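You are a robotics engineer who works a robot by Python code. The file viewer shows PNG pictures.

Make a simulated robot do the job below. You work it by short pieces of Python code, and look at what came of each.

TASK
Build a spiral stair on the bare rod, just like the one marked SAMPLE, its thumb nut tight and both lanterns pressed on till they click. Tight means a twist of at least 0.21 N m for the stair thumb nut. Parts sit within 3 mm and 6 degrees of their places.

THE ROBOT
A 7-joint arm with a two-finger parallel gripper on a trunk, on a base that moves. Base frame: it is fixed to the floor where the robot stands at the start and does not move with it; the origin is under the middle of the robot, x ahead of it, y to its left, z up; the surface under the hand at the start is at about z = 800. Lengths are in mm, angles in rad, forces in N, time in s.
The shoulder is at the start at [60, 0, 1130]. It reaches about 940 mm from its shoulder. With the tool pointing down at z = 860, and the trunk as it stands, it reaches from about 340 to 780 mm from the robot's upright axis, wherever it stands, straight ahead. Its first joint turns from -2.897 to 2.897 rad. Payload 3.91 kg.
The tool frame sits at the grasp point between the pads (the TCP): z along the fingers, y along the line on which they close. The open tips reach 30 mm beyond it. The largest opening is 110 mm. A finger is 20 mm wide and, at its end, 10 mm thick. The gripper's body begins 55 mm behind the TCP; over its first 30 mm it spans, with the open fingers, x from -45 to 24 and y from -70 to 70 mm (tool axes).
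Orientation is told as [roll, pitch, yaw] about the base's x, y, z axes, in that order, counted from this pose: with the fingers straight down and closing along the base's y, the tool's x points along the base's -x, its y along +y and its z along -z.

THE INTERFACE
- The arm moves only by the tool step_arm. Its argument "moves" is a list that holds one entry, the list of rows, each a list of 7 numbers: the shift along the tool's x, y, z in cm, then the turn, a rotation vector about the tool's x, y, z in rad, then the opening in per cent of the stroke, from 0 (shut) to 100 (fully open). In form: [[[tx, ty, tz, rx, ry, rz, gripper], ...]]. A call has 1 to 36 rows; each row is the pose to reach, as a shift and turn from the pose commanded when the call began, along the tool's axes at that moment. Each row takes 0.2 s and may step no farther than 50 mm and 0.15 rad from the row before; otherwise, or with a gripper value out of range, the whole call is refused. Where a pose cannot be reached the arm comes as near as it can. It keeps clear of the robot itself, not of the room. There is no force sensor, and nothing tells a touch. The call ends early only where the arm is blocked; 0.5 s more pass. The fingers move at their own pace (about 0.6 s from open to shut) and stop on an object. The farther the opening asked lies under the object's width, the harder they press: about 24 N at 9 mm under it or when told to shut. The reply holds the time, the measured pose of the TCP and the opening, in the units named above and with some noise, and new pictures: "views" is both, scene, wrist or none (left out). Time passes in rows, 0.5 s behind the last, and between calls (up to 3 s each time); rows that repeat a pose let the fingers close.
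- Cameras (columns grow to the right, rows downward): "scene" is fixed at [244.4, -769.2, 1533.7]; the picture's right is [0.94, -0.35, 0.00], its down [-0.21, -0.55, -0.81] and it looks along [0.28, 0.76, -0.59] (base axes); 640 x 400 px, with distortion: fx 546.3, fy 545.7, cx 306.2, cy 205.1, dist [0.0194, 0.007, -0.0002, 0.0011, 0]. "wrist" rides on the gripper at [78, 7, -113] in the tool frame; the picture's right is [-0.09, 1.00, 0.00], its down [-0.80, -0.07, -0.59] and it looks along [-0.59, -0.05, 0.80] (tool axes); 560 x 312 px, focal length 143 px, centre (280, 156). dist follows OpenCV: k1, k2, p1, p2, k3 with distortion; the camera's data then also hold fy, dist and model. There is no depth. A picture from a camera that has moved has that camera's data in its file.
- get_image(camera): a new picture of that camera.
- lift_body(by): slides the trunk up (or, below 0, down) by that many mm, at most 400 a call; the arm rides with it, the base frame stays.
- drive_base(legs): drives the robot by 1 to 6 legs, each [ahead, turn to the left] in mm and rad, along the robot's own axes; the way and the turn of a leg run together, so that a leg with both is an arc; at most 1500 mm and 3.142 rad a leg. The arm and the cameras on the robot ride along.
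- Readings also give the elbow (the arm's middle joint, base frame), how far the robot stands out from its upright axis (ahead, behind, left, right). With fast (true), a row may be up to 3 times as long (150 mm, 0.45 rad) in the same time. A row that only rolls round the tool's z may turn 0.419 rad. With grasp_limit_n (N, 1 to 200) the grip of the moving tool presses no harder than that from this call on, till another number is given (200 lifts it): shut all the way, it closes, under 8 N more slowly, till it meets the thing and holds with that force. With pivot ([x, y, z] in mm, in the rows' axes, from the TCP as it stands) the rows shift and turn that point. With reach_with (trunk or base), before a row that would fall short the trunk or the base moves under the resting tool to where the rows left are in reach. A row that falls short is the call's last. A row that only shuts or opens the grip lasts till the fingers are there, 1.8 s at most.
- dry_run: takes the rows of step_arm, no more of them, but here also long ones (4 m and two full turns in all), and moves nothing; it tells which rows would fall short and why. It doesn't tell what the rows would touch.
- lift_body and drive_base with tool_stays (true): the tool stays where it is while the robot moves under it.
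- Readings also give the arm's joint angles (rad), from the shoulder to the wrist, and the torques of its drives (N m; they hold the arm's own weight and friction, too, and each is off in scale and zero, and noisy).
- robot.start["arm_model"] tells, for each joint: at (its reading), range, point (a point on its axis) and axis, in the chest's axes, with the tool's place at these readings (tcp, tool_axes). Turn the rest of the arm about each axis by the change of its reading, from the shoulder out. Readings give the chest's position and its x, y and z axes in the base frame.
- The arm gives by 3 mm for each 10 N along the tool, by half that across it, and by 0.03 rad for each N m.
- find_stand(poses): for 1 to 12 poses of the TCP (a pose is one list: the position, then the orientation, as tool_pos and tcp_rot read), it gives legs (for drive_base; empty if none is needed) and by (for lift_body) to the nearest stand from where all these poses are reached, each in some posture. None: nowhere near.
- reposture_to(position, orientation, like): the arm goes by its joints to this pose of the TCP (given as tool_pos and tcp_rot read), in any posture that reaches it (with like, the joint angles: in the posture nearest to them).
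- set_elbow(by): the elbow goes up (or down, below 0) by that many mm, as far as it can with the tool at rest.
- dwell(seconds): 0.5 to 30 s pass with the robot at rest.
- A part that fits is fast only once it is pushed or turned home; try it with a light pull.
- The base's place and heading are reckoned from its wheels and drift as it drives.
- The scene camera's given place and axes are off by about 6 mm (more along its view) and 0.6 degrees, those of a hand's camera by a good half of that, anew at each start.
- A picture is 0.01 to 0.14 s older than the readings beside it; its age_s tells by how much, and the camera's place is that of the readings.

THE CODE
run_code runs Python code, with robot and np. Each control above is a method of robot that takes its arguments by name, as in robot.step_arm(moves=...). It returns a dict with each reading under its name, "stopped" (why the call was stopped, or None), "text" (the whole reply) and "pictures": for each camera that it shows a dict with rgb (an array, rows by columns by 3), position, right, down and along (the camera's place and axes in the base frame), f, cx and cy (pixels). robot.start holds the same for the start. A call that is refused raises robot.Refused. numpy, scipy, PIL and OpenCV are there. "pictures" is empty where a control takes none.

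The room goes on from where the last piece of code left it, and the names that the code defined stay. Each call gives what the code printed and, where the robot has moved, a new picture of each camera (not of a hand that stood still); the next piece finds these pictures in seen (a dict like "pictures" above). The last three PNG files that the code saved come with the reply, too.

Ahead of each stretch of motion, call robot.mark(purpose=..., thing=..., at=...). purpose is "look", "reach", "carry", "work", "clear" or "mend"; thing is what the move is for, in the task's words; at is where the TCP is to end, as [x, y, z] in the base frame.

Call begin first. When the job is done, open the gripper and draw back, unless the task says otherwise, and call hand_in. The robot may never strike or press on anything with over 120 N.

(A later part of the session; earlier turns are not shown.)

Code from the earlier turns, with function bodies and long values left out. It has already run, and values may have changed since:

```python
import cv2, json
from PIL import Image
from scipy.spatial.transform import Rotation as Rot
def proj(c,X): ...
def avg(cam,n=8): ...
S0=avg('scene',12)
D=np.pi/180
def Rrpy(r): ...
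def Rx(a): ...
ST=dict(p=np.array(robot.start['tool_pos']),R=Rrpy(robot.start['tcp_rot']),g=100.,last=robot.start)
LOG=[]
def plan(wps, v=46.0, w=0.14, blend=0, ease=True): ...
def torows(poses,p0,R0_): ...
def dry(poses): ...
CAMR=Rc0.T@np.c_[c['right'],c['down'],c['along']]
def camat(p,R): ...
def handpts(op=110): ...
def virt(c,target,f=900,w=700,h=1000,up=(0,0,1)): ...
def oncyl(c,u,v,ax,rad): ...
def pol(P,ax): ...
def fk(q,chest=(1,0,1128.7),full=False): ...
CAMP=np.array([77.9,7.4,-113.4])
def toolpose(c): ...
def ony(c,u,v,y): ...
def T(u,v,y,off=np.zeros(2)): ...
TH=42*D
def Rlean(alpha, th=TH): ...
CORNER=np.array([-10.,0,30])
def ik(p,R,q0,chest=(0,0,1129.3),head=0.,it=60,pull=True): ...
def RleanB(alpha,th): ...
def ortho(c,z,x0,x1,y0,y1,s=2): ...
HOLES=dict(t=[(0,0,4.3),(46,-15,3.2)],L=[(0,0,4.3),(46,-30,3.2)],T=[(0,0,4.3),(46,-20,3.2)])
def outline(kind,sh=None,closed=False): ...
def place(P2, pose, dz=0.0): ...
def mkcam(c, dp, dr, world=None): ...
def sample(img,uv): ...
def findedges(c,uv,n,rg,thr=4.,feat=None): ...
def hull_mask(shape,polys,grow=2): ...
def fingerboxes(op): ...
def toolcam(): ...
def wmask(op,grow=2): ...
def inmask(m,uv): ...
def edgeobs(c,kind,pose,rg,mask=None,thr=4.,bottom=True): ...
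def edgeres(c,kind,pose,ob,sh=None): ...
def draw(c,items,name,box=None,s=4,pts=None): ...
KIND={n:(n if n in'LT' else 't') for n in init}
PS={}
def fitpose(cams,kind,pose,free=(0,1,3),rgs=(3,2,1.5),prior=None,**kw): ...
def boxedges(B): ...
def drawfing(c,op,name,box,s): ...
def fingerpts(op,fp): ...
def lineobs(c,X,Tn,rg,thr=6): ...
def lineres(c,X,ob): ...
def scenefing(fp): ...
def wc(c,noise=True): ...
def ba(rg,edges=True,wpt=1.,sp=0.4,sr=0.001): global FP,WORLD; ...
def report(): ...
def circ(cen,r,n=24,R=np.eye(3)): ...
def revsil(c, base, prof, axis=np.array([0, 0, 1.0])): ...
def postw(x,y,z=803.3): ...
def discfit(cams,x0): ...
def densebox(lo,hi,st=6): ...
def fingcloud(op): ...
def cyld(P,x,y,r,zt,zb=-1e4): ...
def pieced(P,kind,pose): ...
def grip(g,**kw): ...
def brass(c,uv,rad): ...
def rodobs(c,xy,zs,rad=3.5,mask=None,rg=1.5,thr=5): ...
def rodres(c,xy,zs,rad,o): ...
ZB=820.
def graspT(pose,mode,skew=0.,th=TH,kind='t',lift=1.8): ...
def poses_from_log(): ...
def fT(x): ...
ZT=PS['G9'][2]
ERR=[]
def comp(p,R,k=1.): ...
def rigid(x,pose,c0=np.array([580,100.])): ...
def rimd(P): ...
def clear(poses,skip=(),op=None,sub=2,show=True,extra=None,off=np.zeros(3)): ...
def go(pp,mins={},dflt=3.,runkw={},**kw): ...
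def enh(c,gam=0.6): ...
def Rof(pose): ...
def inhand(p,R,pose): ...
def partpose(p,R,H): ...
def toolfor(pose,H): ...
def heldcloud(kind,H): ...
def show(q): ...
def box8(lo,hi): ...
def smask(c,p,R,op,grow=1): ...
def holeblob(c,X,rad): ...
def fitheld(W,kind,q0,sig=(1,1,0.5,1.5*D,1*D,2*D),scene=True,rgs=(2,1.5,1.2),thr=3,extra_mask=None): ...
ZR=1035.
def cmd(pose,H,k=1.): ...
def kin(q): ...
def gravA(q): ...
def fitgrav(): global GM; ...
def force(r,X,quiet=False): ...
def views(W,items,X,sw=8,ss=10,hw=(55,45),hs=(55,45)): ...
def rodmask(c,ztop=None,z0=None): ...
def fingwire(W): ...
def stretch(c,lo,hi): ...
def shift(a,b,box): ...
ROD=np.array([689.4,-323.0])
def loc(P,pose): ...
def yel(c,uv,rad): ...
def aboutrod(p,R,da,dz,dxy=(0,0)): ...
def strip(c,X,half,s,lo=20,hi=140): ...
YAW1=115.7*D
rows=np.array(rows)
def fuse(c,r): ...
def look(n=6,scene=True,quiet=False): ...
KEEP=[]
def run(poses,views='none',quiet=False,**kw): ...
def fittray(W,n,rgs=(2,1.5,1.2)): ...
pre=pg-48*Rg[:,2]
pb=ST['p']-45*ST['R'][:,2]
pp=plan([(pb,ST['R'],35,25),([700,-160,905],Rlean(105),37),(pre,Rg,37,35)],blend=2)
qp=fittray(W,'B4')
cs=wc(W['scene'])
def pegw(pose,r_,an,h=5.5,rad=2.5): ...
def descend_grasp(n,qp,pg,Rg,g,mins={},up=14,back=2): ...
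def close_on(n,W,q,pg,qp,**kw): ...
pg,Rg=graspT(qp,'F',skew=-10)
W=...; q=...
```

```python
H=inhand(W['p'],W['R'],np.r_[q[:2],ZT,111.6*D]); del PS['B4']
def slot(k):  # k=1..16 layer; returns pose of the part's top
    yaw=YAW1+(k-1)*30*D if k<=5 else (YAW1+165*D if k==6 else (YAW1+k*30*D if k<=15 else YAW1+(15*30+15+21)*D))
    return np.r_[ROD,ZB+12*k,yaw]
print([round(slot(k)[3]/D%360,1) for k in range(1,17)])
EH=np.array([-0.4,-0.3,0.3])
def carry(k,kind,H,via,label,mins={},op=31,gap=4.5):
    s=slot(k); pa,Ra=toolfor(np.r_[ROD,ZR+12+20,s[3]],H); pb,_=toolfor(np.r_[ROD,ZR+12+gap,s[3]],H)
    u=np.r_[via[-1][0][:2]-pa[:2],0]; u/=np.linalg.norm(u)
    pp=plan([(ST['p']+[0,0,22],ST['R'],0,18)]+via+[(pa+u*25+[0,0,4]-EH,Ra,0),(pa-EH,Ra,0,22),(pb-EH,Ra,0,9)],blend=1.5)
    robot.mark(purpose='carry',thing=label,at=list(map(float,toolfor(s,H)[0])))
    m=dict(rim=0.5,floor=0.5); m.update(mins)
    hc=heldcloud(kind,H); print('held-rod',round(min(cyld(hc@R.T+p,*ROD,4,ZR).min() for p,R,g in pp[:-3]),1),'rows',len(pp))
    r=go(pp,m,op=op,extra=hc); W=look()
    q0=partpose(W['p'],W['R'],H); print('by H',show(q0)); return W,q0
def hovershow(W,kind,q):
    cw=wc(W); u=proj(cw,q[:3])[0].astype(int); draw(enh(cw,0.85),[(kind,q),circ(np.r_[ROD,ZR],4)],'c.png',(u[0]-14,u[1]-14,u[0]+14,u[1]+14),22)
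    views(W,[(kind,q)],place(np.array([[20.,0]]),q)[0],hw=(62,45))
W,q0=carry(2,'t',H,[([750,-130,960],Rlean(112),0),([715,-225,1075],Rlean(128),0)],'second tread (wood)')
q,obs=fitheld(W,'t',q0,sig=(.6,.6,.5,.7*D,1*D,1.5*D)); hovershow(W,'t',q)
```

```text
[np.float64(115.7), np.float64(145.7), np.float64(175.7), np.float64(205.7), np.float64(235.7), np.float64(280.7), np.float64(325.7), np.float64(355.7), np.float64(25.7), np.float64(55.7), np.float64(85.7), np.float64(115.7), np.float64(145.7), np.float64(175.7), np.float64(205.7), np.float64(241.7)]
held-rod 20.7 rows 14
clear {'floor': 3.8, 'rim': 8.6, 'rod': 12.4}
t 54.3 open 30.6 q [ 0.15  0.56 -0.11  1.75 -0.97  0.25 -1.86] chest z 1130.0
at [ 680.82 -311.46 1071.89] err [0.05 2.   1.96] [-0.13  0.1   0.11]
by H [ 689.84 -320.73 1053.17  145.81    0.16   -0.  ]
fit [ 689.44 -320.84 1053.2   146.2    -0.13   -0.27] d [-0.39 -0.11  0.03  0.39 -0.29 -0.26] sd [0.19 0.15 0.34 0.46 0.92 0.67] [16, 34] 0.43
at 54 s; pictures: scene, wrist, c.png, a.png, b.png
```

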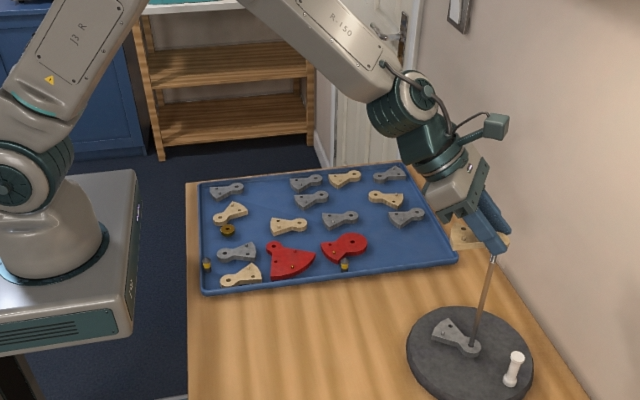

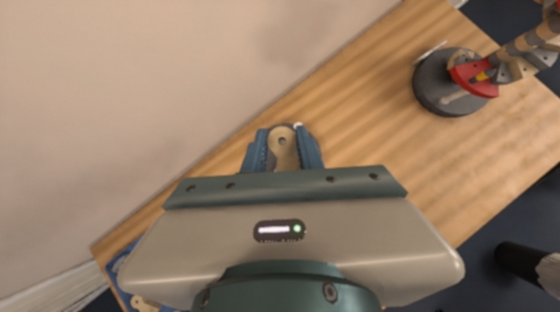

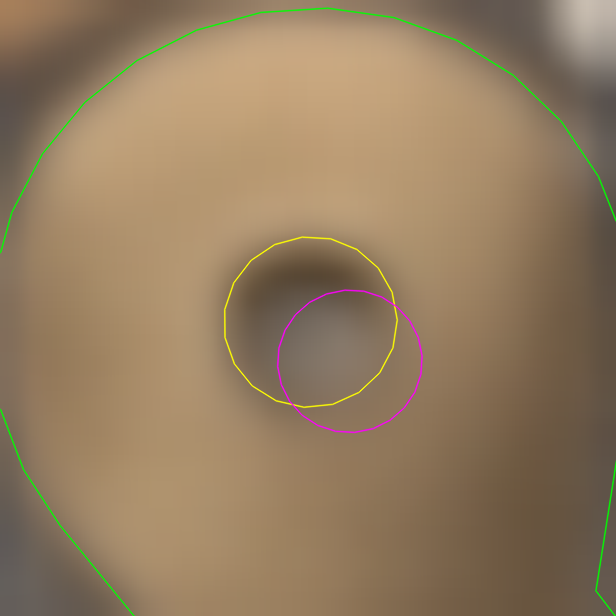

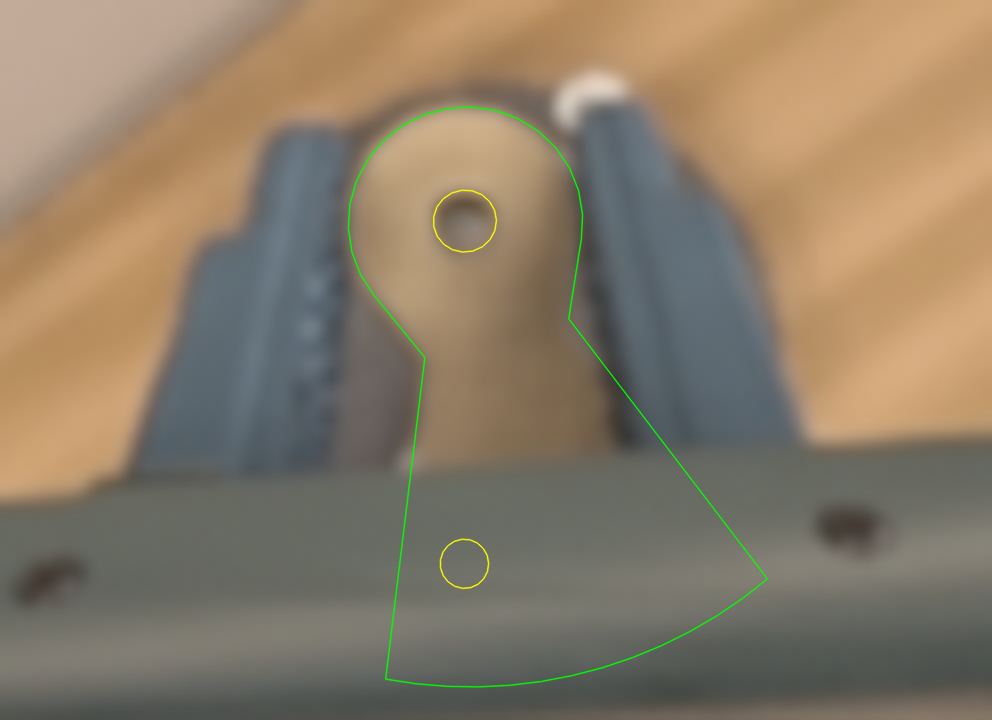

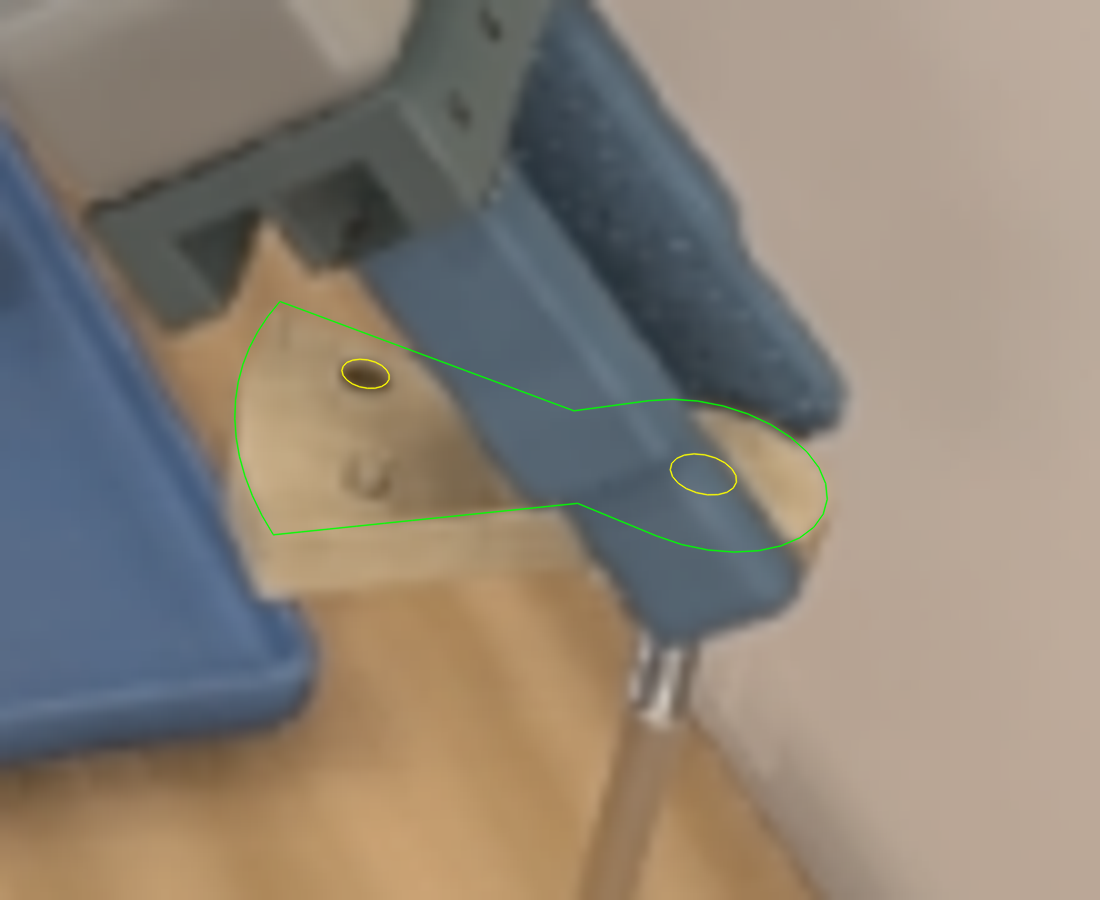

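```python
def settle(k,kind,H,gap=2.5,kk=0.75,fit=True):
    s=slot(k); p,R=toolfor(np.r_[ROD,ZR+12+gap,s[3]],H); pc=p-(kk*ST['err']+(1-kk)*EH); Rc=Rot.from_rotvec(-kk*ST['rerr']).as_matrix()@R
    r=run([(pc,Rc,0)]); W=look(); q0=partpose(W['p'],W['R'],H); print('by H',show(q0),'off rod',(q0[:2]-ROD).round(2)); return W,q0
H=inhand(W['p'],W['R'],np.r_[(q[:4]+q0[:4])/2,q0[4:]])
W,q0=settle(2,'t',H); q,obs=fitheld(W,'t',q0,sig=(.6,.6,.5,.7*D,1*D,1.5*D)); hovershow(W,'t',q0)
```

```text
t 54.9 open 30.6 q [ 0.14  0.57 -0.12  1.75 -0.98  0.24 -1.85] chest z 1130.0
at [ 679.96 -312.68 1067.41] err [-0.7   2.41  0.74] [-0.18  0.14  0.27]
by H [ 688.77 -322.01 1048.7   145.89    0.11   -0.01] off rod [-0.63  0.99]
fit [ 688.71 -322.09 1049.11  146.27    0.27   -1.9 ] d [-0.06 -0.08  0.41  0.38  0.16 -1.89] sd [0.19 0.15 0.37 0.47 0.92 0.67] [16, 33] 0.55
at 55 s; pictures: scene, wrist, c.png, a.png, b.png
```

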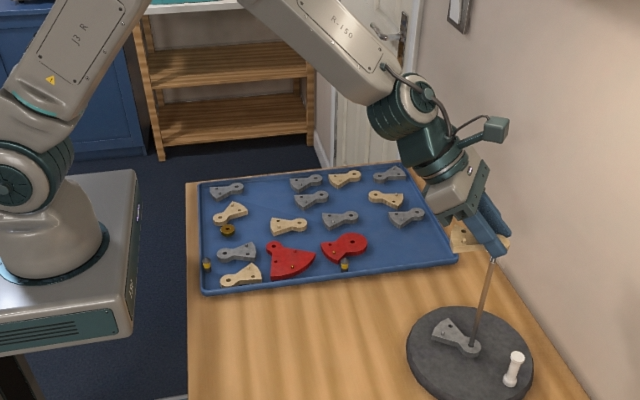

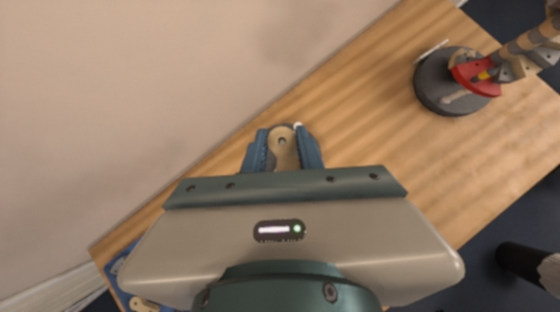

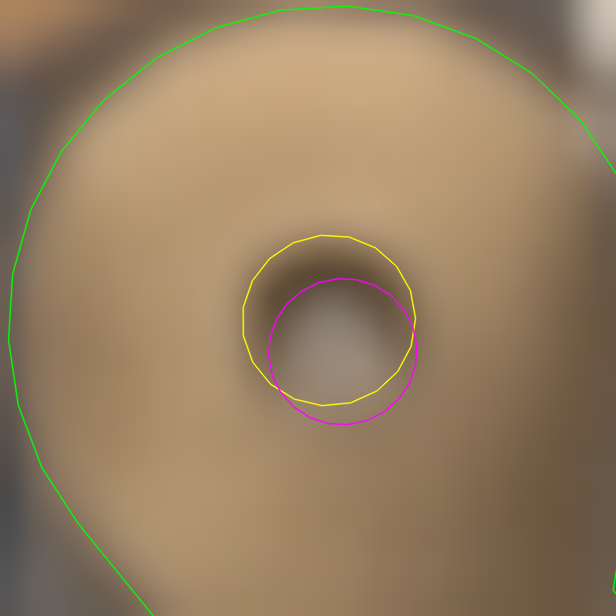

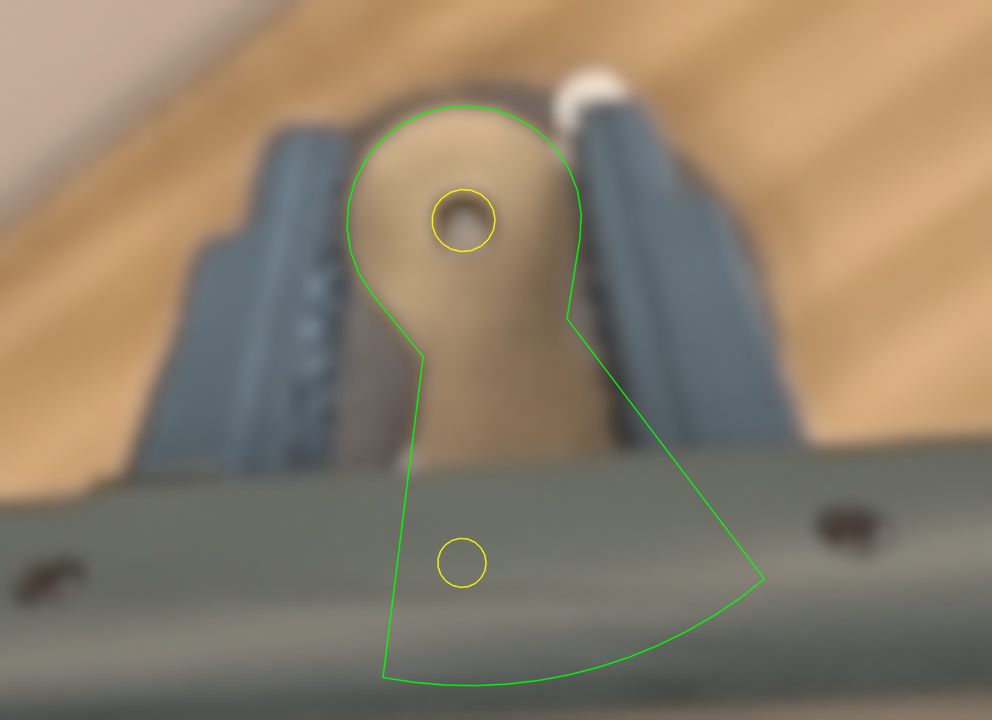

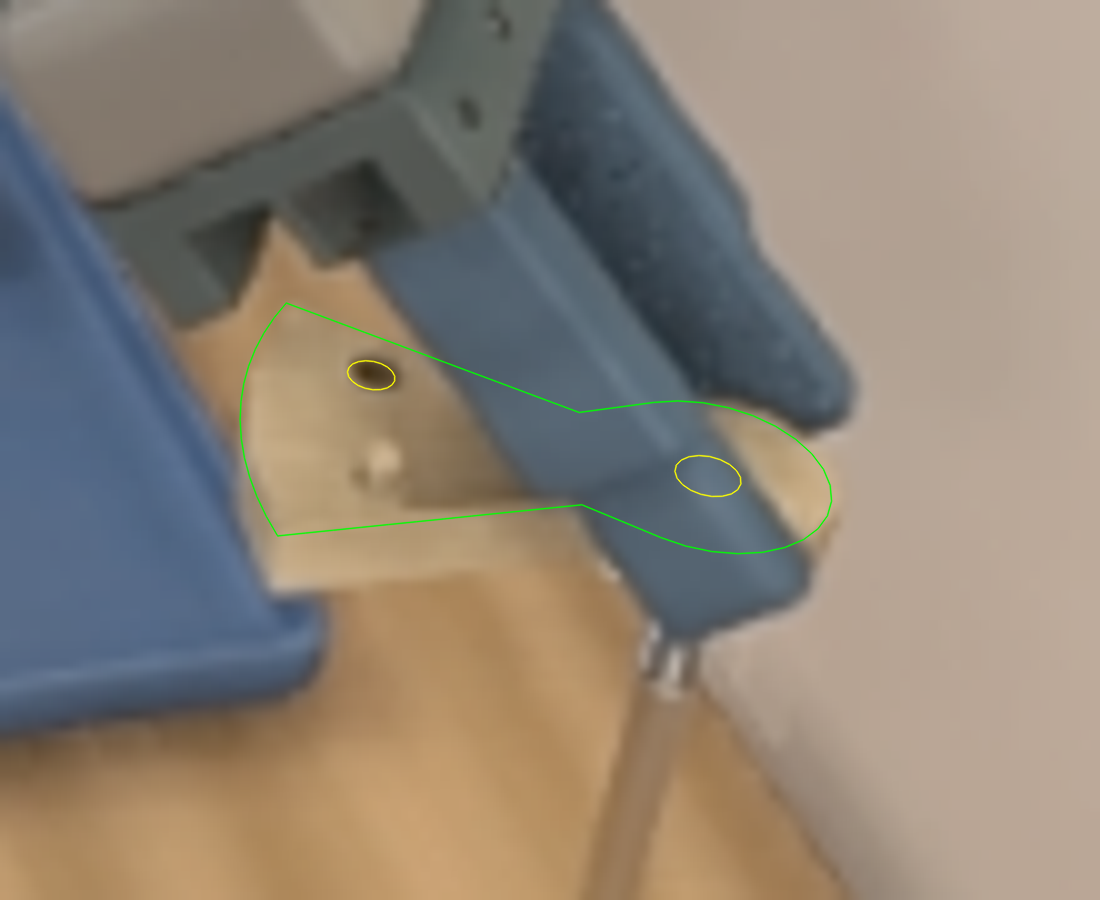

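```python
def thread(k,kind,H,q0,zto,d=None,v0=4,v1=8):
    d=ROD-q0[:2] if d is None else np.array(d); dz=q0[2]
    def at(z): return ST['p']+np.r_[d,z-dz]
    w=[(at(min(dz,ZR+12+0.8)),ST['R'],0,1.5),(at(ZR+4),ST['R'],0,v0),(at(zto),ST['R'],0,v1)]
    r=go(plan(w,blend=0.8),op=ST['last']['opening'],off=ST['err']); return check(kind,H)
def check(kind,H,sig=(.7,.7,2,1*D,1.5*D,2*D),stack=True):
    W=look(); q0=partpose(W['p'],W['R'],H); print('by H',show(q0),'off rod',(q0[:2]-ROD).round(2)); F=force(ST['last'],q0[:3])
    q,obs=fitheld(W,kind,q0,sig=sig,extra_mask=lambda c:rodmask(c,z0=q0[2]) if q0[2]<ZR else False,thr=2.5); return W,q0,q,F
def slide(kind,H,q0,zto,d=(0,0),da=0.,v=10):
    a=aboutrod(ST['p'],ST['R'],da,zto-q0[2],d); m=aboutrod(ST['p'],ST['R'],da*0.3,-min(6,0.3*(q0[2]-zto)),d)
    r=go(plan([(*m,0,min(v,6)),(*a,0,v)],blend=1),dict(disc=0.3,**{n:0.3 for n in PS if n[0]=='t' or n=='sL'}),op=ST['last']['opening'],off=ST['err']); return check(kind,H)
W,q0,q,F=thread(2,'t',H,q0,990,d=(0.5,-0.9)); views(W,[('t',q0)],place(np.array([[20.,0]]),q)[0],hw=(62,45))
```

```text
clear {'rod': 11.0}
t 57.4 open 30.5 q [-0.06  0.71 -0.4   1.77 -1.06  0.05 -1.63] chest z 1129.9
at [ 681.27 -314.45 1008.07] err [0.11 1.54 0.1 ] [ 0.05 -0.08 -0.07]
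by H [ 690.09 -323.75  989.35  145.55   -0.21    0.04] off rod [ 0.69 -0.75]
F on hand [ 0.4  1.4 -0. ] dtau [ 1.15 -0.1  -0.54 -0.09 -0.01  0.34 -0.03]
fit [ 690.11 -324.    991.08  145.67   -0.98    0.67] d [ 0.02 -0.25  1.73  0.12 -0.77  0.63] sd [0.29 0.2  0.65 0.62 1.39 1.03] [10, 15] 0.67
at 57 s; pictures: scene, wrist, a.png, b.png
```

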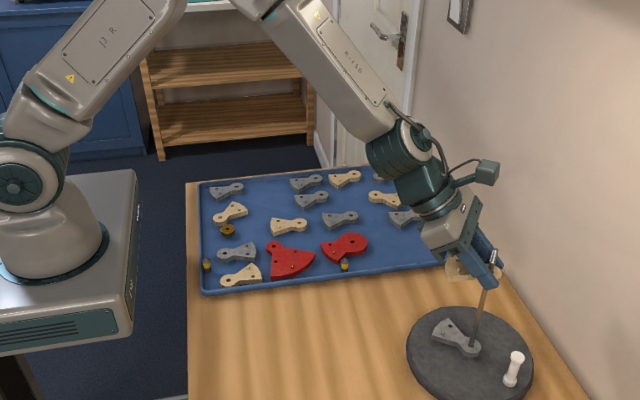

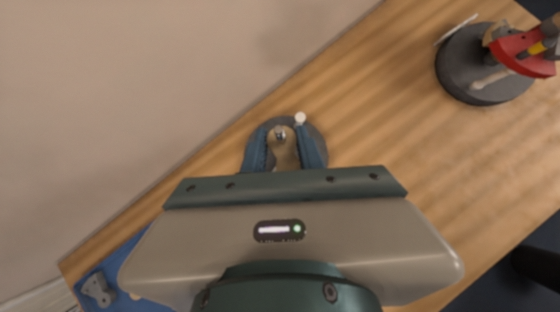

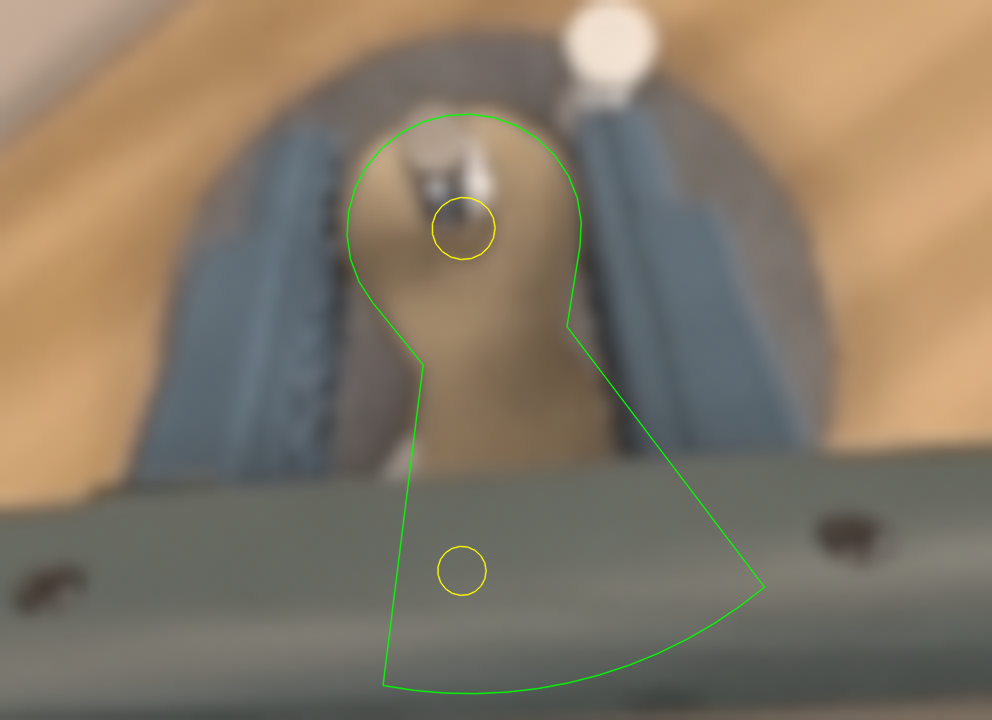

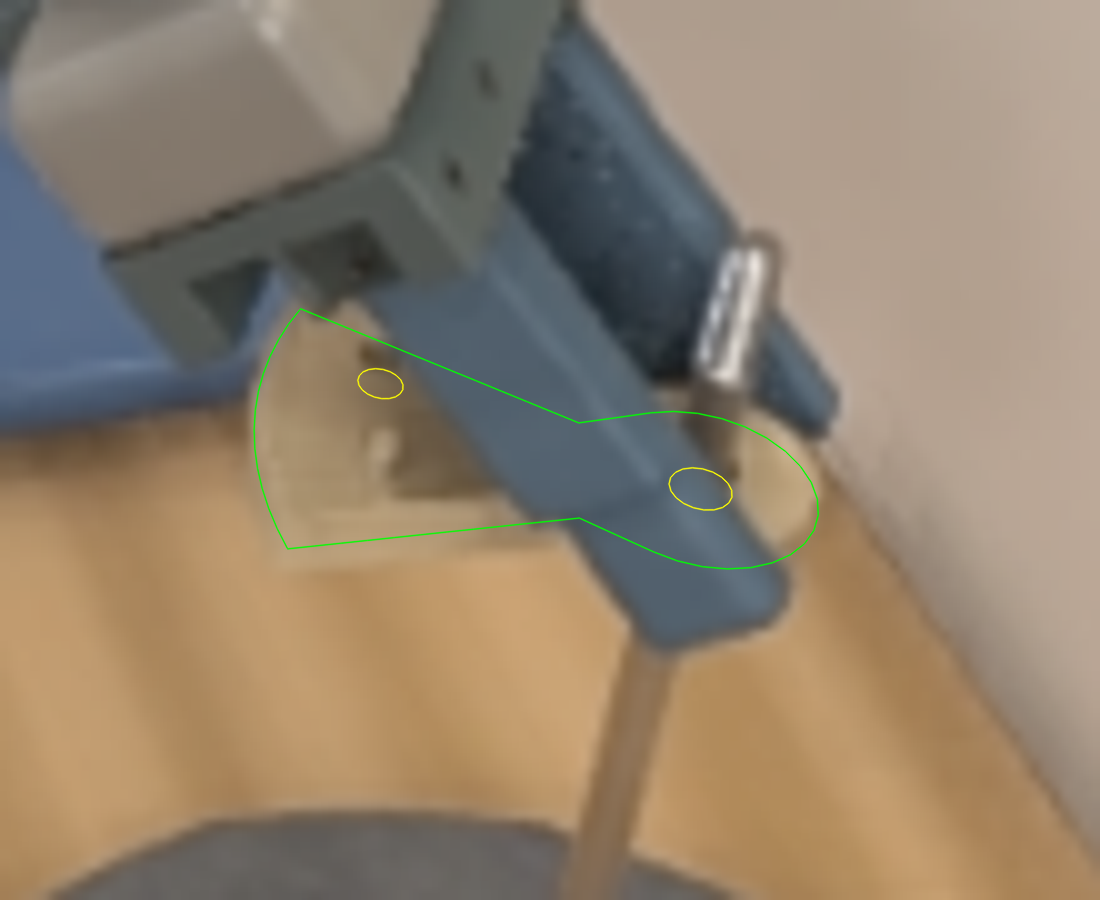

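```python
q,obs=fitheld(W,'t',q0+[0,0,5.5,0,0,-2*D],sig=(.7,.7,3,2*D,2*D,3*D),extra_mask=lambda c:rodmask(c,z0=q0[2]+5),thr=2.5,rgs=(2,1.5,1.2,1.2))
views(W,[('t',q)],place(np.array([[20.,0]]),q)[0],hw=(40,35),sw=13,hs=(40,30),ss=15)
g=S0['rgb'][240:300,475:510]; Image.fromarray(np.clip((cv2.resize(g,None,fx=18,fy=18,interpolation=cv2.INTER_CUBIC)-60)*1.6,0,255).astype(np.uint8)).save('c.png')
```

```text
fit [ 689.71 -323.32  994.31  147.32   -0.1    -3.94] d [-0.39  0.44 -0.55  1.78  0.11 -1.97] sd [0.26 0.26 0.61 0.72 1.68 1.02] [7, 30] 0.44
at 57 s; pictures: a.png, b.png, c.png
```

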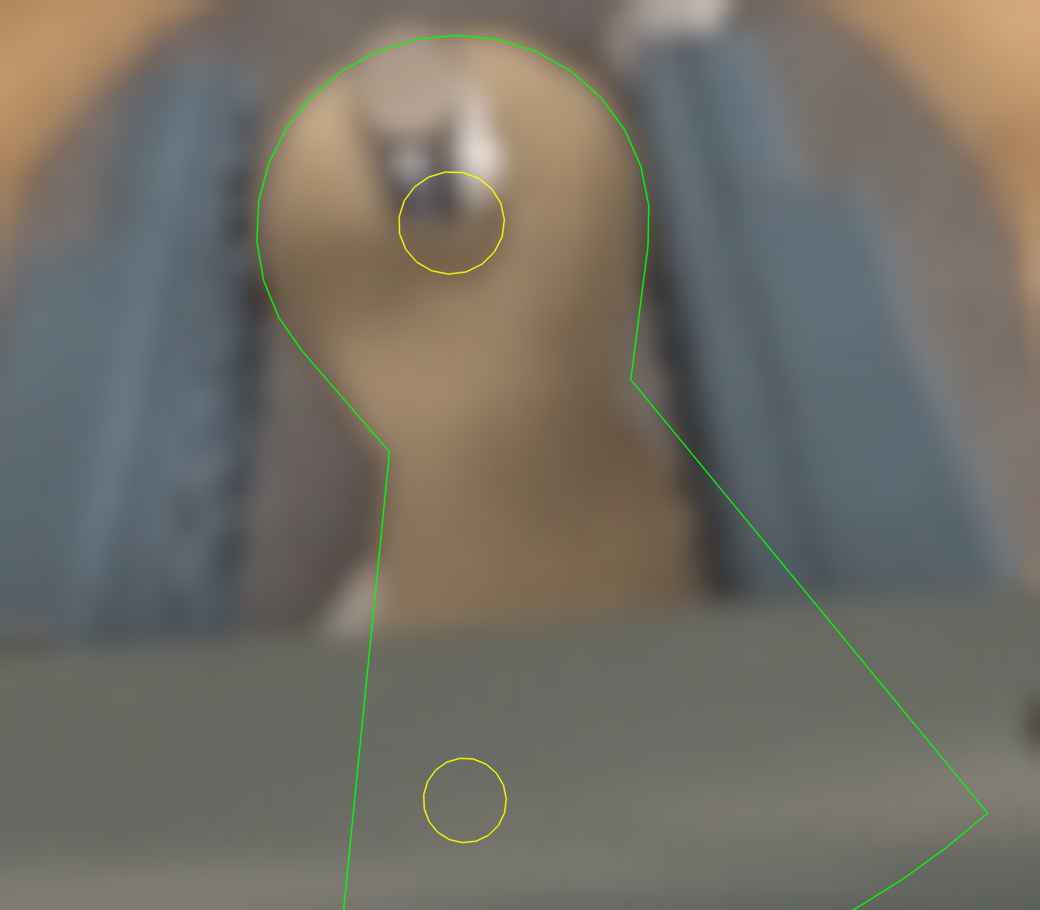

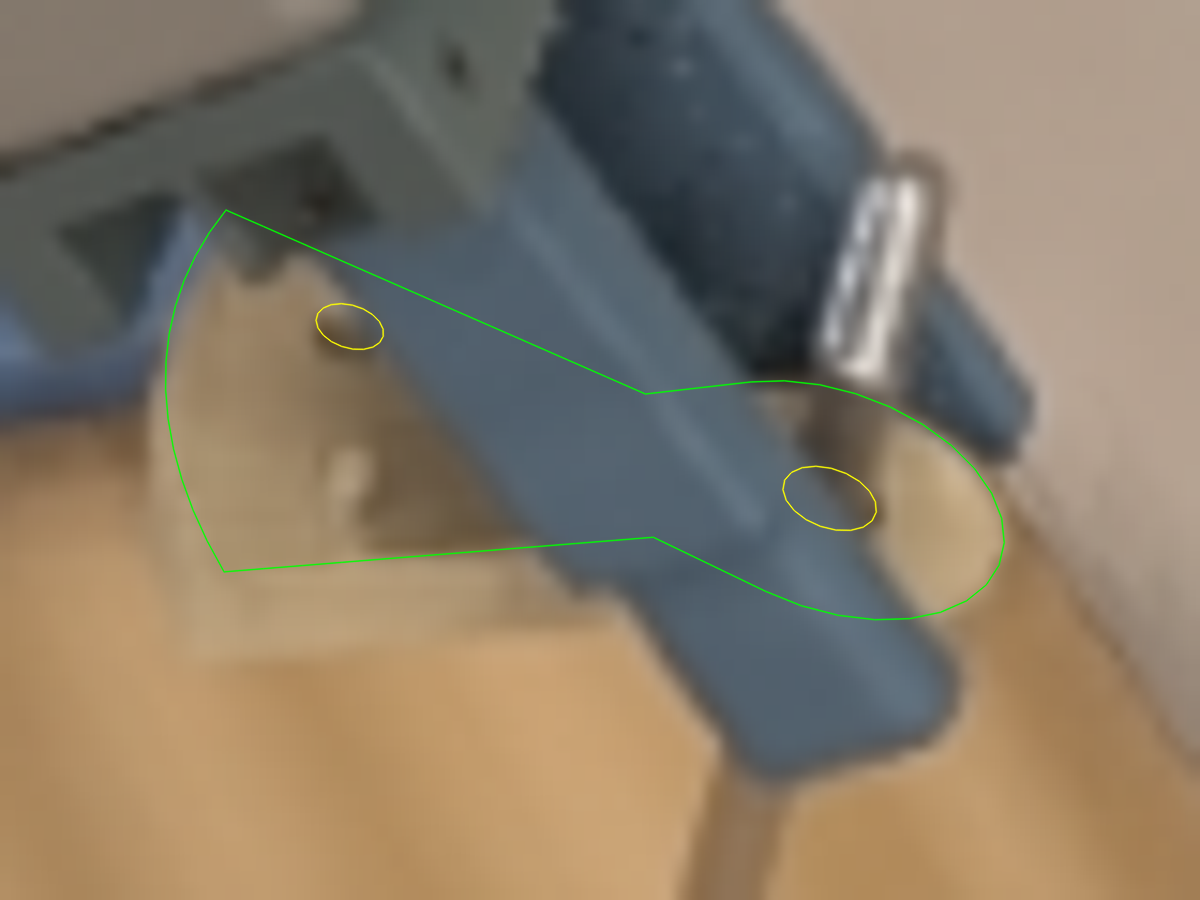

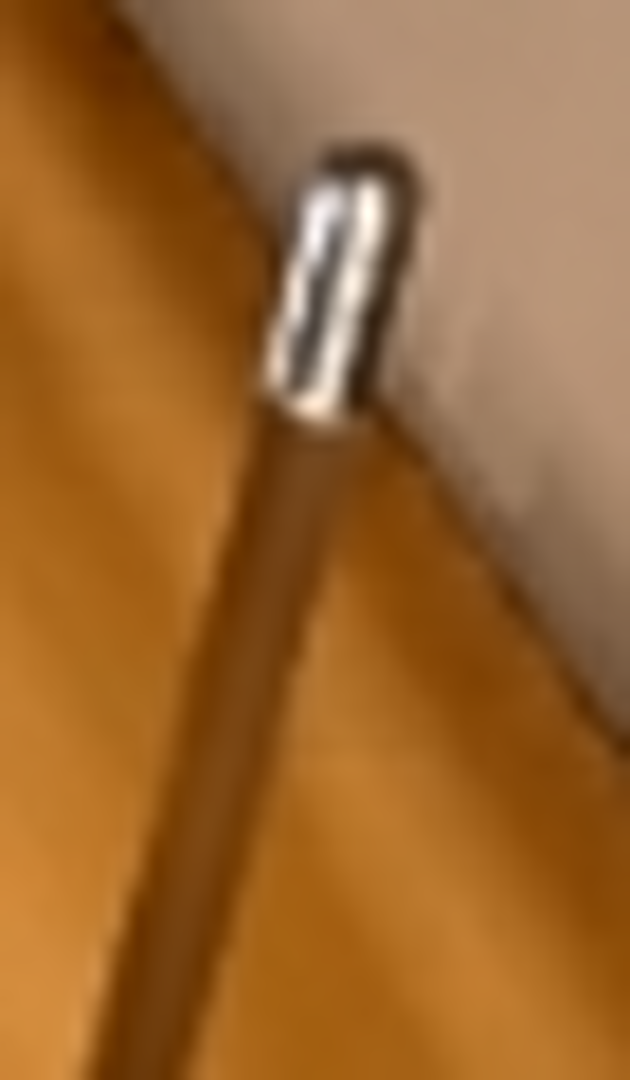

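```python
def slide2(k,kind,H,q,zto,d=(0,0),v=10,lev=0.75,dyaw=0.):
    # move about the hub's middle: level the part, aim its yaw, shift by d
    s=slot(k); Rn=Rof(np.r_[0,0,0,s[3]+dyaw,q[4]*(1-lev),q[5]*(1-lev)])@Rof(q).T
    c=ST['p']+ST['R']@(H[1]+H[0]@[0,0,-6]); dz=zto-q[2]
    def at(t,tz):
        Rt=Rot.from_rotvec(t*Rot.from_matrix(Rn).as_rotvec()).as_matrix(); return Rt@(ST['p']-c)+c+np.r_[np.array(d)*min(1,t*2),dz*tz],Rt@ST['R']
    pp=plan([(*at(0.5,0.15),0,v*0.8),(*at(1,0.4),0,v),(*at(1,1),0,v)],blend=1)
    r=go(pp,dict(disc=0.3,**{n:0.3 for n in PS if n[0]=='t' or n=='sL'}),op=ST['last']['opening'],off=ST['err']); return check(kind,H)
H=inhand(W['p'],W['R'],q)
W,q0,q,F=slide2(2,'t',H,q,854.5,d=(0.1,0.3)); views(W,[('t',q)]+pegw(PS['t1'],46,15),place(np.array([[20.,0]]),q)[0],hw=(40,35),sw=13,hs=(40,30),ss=15)
```

```text
clear {'t1': 7.2, 'rod': 10.6, 'disc': 19.1}
t 60.9 open 30.5 q [-0.39  1.22 -0.86  1.76 -0.63 -0.36 -1.57] chest z 1128.7
at [ 679.99 -313.14  868.02] err [-0.7   1.75  0.48] [ 0.04 -0.13  0.17]
by H [ 688.79 -322.61  854.9   145.93   -0.04   -0.94] off rod [-0.61  0.39]
F on hand [ 3.2  0.5 -0.5] dtau [ 1.31  0.37 -0.43  1.5  -0.03  0.69  0.  ]
fit [ 688.96 -322.74  854.17  145.59   -0.03   -1.11] d [ 0.17 -0.13 -0.73 -0.34  0.01 -0.17] sd [0.3  0.17 0.63 0.6  1.34 1.15] [16, 18] 0.41
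at 61 s; pictures: scene, wrist, a.png, b.png
```

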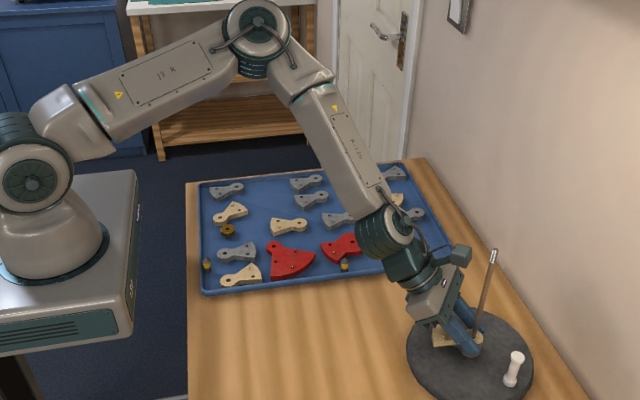

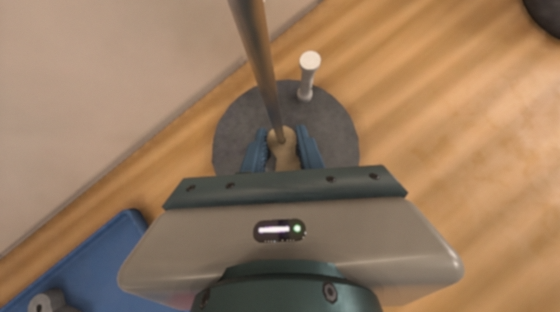

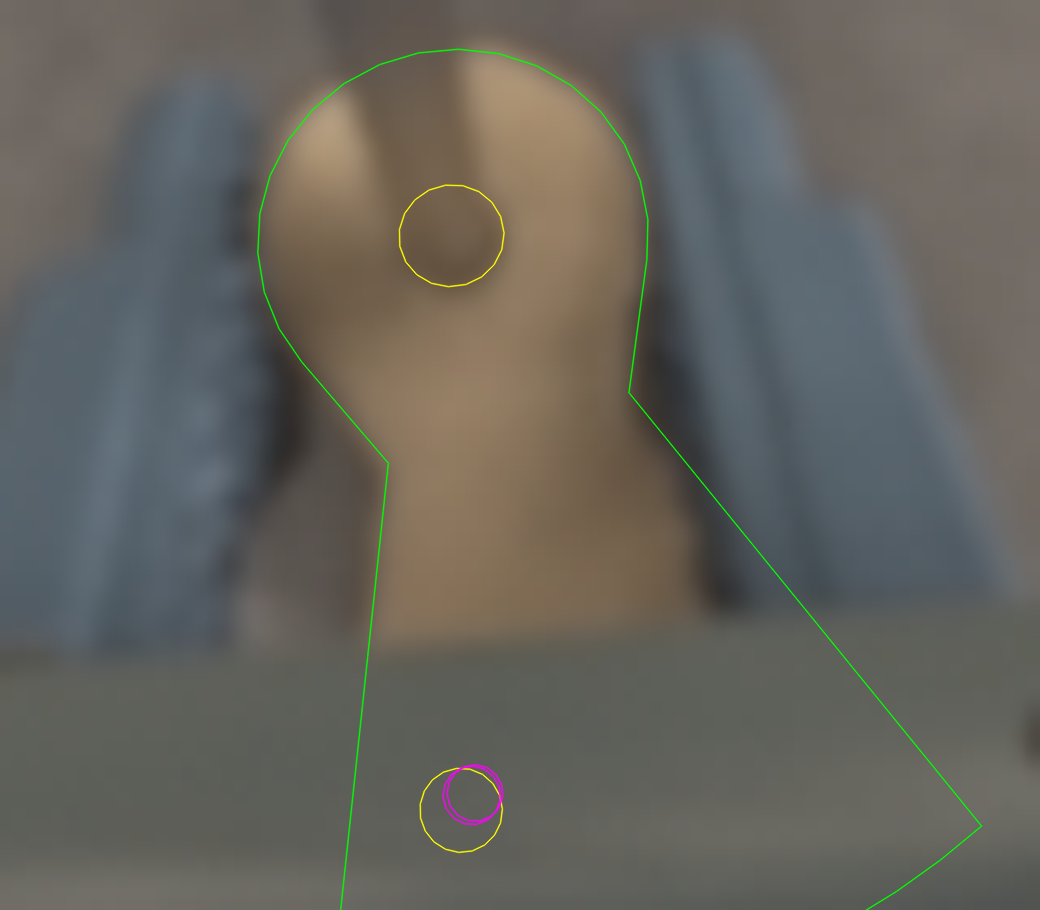

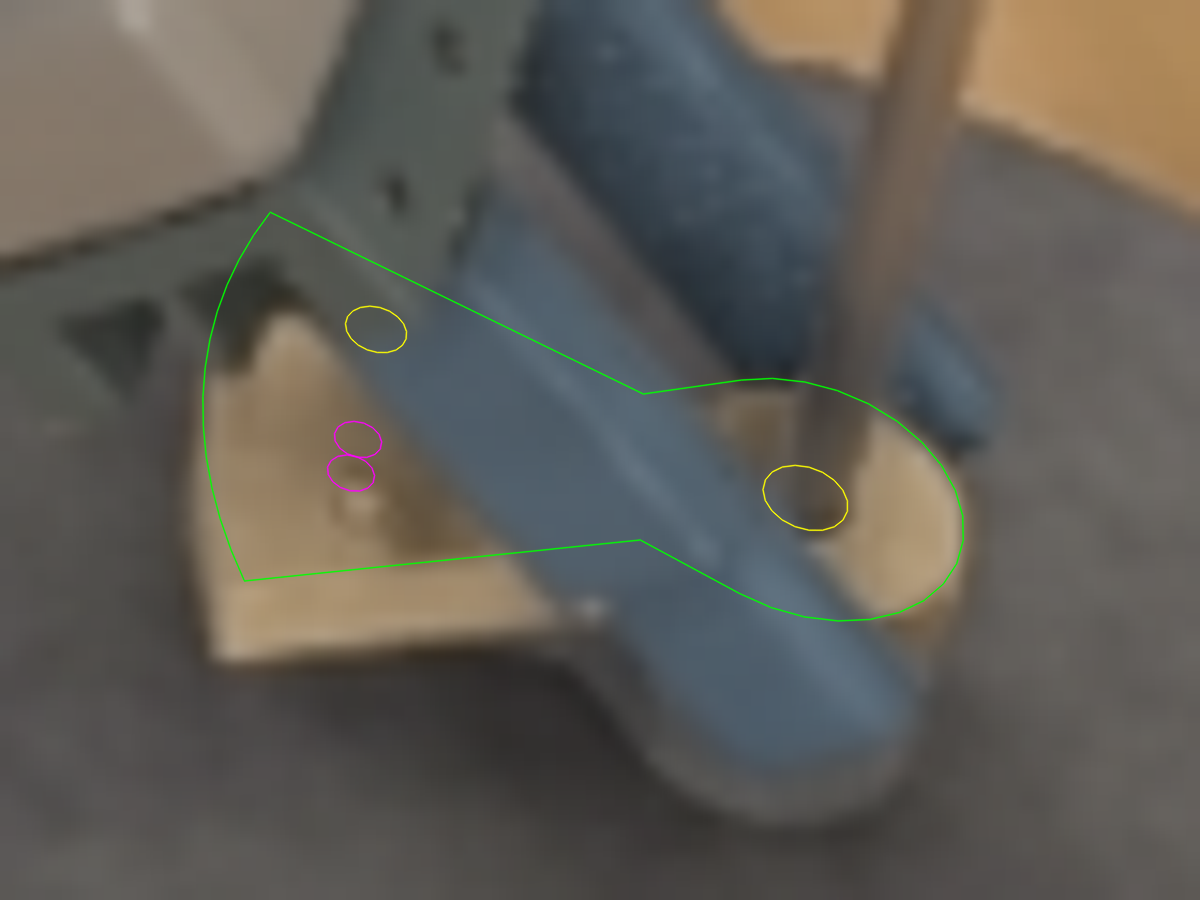

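```python
def seat(k,kind,H,q,zto,d=(0,0),da=0.,gopen=35):
    a=aboutrod(ST['p'],ST['R'],da,zto-q[2],d); m=aboutrod(ST['p'],ST['R'],da,0.25*(zto-q[2]),d)
    r=run(plan([(*m,0,2.5),(*a,0,3)],blend=0.5)); W=look(); q0=partpose(W['p'],W['R'],H); print('by H',show(q0)); force(r,q0[:3])
    r=grip(gopen); return verify(k,kind)
def verify(k,kind):
    W=look(8); s=slot(k)
    q,obs=fitheld(W,kind,np.r_[s,0,0]+[0,0,1,0,0,-1*D],sig=(1,1,3,3*D,3*D,3*D),extra_mask=lambda c:rodmask(c,z0=s[2]),thr=2.5)
    hz=place(np.array([[46*np.cos(HOLES[kind][1][1]*D),46*np.sin(HOLES[kind][1][1]*D)]]),q)[0,2]
    print('SEAT: hub dz',round(q[2]-s[2],2),'hole dz',round(hz-s[2],2),'dyaw',round(((q[3]-s[3])/D+180)%360-180,2))
    views(W,[(kind,s)],place(np.array([[20.,0]]),s)[0],hw=(62,45),hs=(45,35),ss=13); return W,q
qm=(q+q0)/2; H=inhand(W['p'],W['R'],qm)
W,q=seat(2,'t',H,qm,847.3,d=(0.5,0))
```

```text
t 61.9 open 30.6 q [-0.38  1.23 -0.86  1.74 -0.63 -0.35 -1.56] chest z 1129.4
at [ 680.71 -313.35  862.65] err [-0.48  1.53  2.35] [0.09 0.01 0.22]
by H [ 689.57 -322.87  849.14  145.81    0.     -1.17]
F on hand [-0.2  0.4  4.2] dtau [-0.08  2.54  1.43  0.63 -0.06  0.14  0.11]
t 62.5 open 38.4 q [-0.38  1.24 -0.86  1.74 -0.62 -0.35 -1.56] chest z 1129.3
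at [ 682.   -313.75  860.94] err [0.81 1.13 0.64] [-0.   -0.04  0.16]
fit [ 690.14 -322.09  844.78  147.52   -0.3    -0.24] d [ 0.74  0.91 -0.22  1.82 -0.3   0.76] sd [0.21 0.16 0.51 0.68 1.8  1.24] [29, 20] 0.62
SEAT: hub dz 0.78 hole dz 1.03 dyaw 1.82
at 62 s; pictures: scene, wrist, a.png, b.png
```

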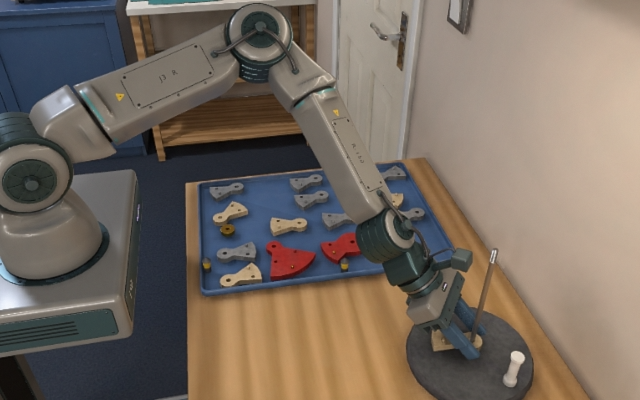

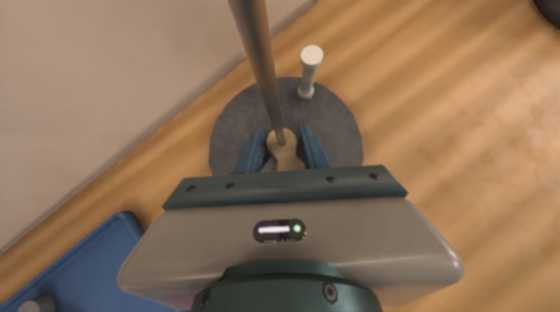

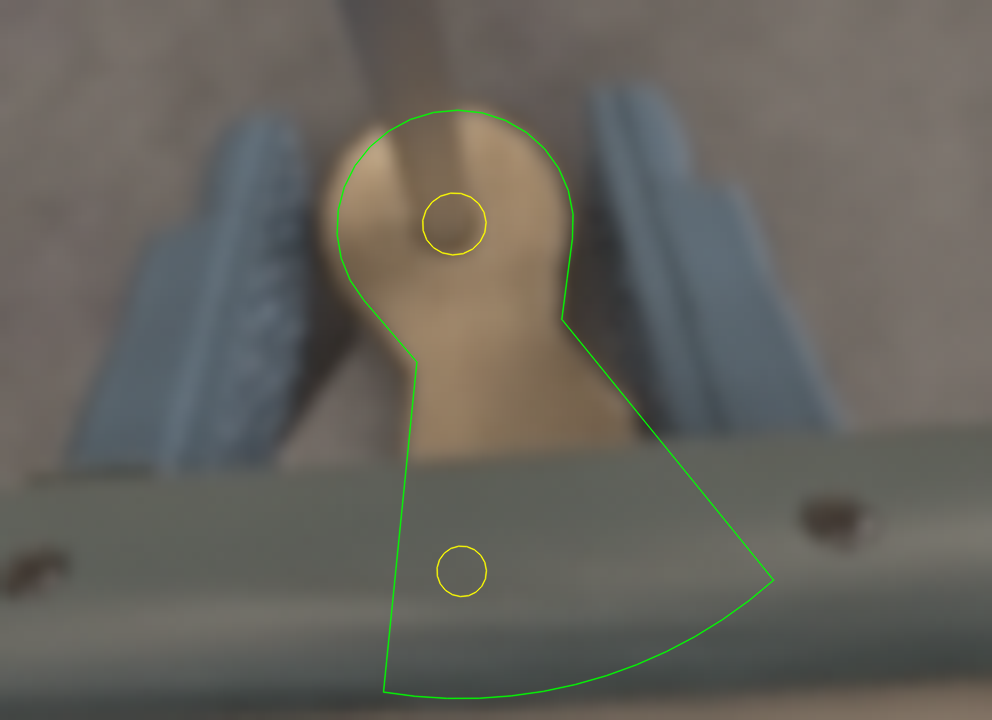

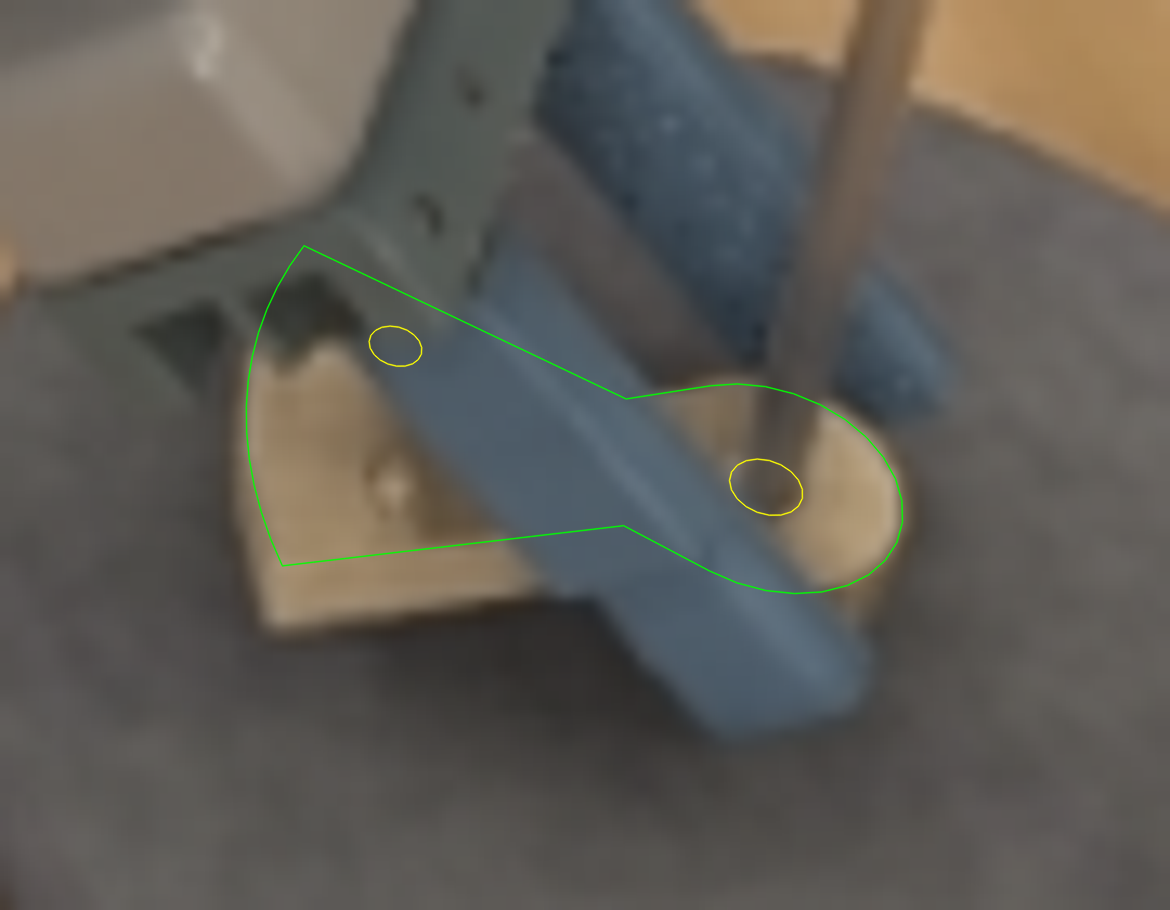

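```python
PS['t2']=slot(2); KIND['t2']='t'
def tohover(n,mode,skew,g,via,label,gback=None,mins={},th=TH,dist=45):
    pg,Rg=graspT(PS[n],mode,skew,th); pre=pg-dist*Rg[:,2] if mode=='F' else pg+[0,0,dist*0.75]-8*Rg[:,2]
    pb=ST['p']-45*ST['R'][:,2]
    pp=plan([(pb,ST['R'],ST['g'] if gback is None else gback,25)]+via+[(pre,Rg,g,35)],blend=2)
    robot.mark(purpose='reach',thing=label,at=list(map(float,pg)))
    m={k:0.8 for k in PS if k[0]=='t' or k=='sL'}; m['disc']=1; m.update(mins)
    r=go(pp,m,off=ST['err']); W=look(); qp=fittray(W,n)
    draw(wc(W),[(KIND[k],PS[k]) for k in PS if k!=n]+[(KIND[n],qp)],'a.png',(180,60,380,180),6)
    return W,qp
def stackview(W,ks,name='b.png'):
    cs=wc(W['scene']); u=proj(cs,slot(max(ks))[:3])[0].astype(int)
    draw(enh(cs,0.8),[('t' if k not in(6,16) else 'L' if k==6 else 'T',slot(k)) for k in ks],name,(u[0]-55,u[1]-40,u[0]+55,min(400,u[1]+50)),11)
    k=max(ks); kind='t' if k not in(6,16) else 'L' if k==6 else 'T'; s=slot(k)
    m=rodmask(cs,z0=s[2])|smask(cs,W['p'],W['R'],W['op'])
    q,e,n=fitpose([(cs,m)],kind,s,free=(2,3),rgs=(2,1.5,1.2),thr=3); print('scene: layer',k,'dz',round(q[2]-s[2],2),'dyaw',round((q[3]-s[3])/D,2),round(e,2),n); return q
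W,qp=tohover('G8','LW',0,80,[([625,-150,930],Rlean(110),70),([630,40,900],Rlean(88),80)],'third tread (grey)')
stackview(W,[1,2])
```

```text
clear {'t2': 2.1, 't1': 3.6, 'rod': 12.9, 'disc': 14.8}
t 65.4 open 87.9 q [-0.95  1.18 -0.61  1.39 -0.08  1.05 -1.01] chest z 1129.0
at [640.77  94.75 875.49] err [0.91 0.82 1.42] [-0.19  0.03 -0.21]
G8 [659.92  72.96 815.59 174.27] moved [-1.13 -0.88  0.   -0.29] 0.08 44
scene: layer 2 dz 0.86 dyaw 1.56 0.17 71
at 65 s; pictures: scene, wrist, a.png, b.png
```

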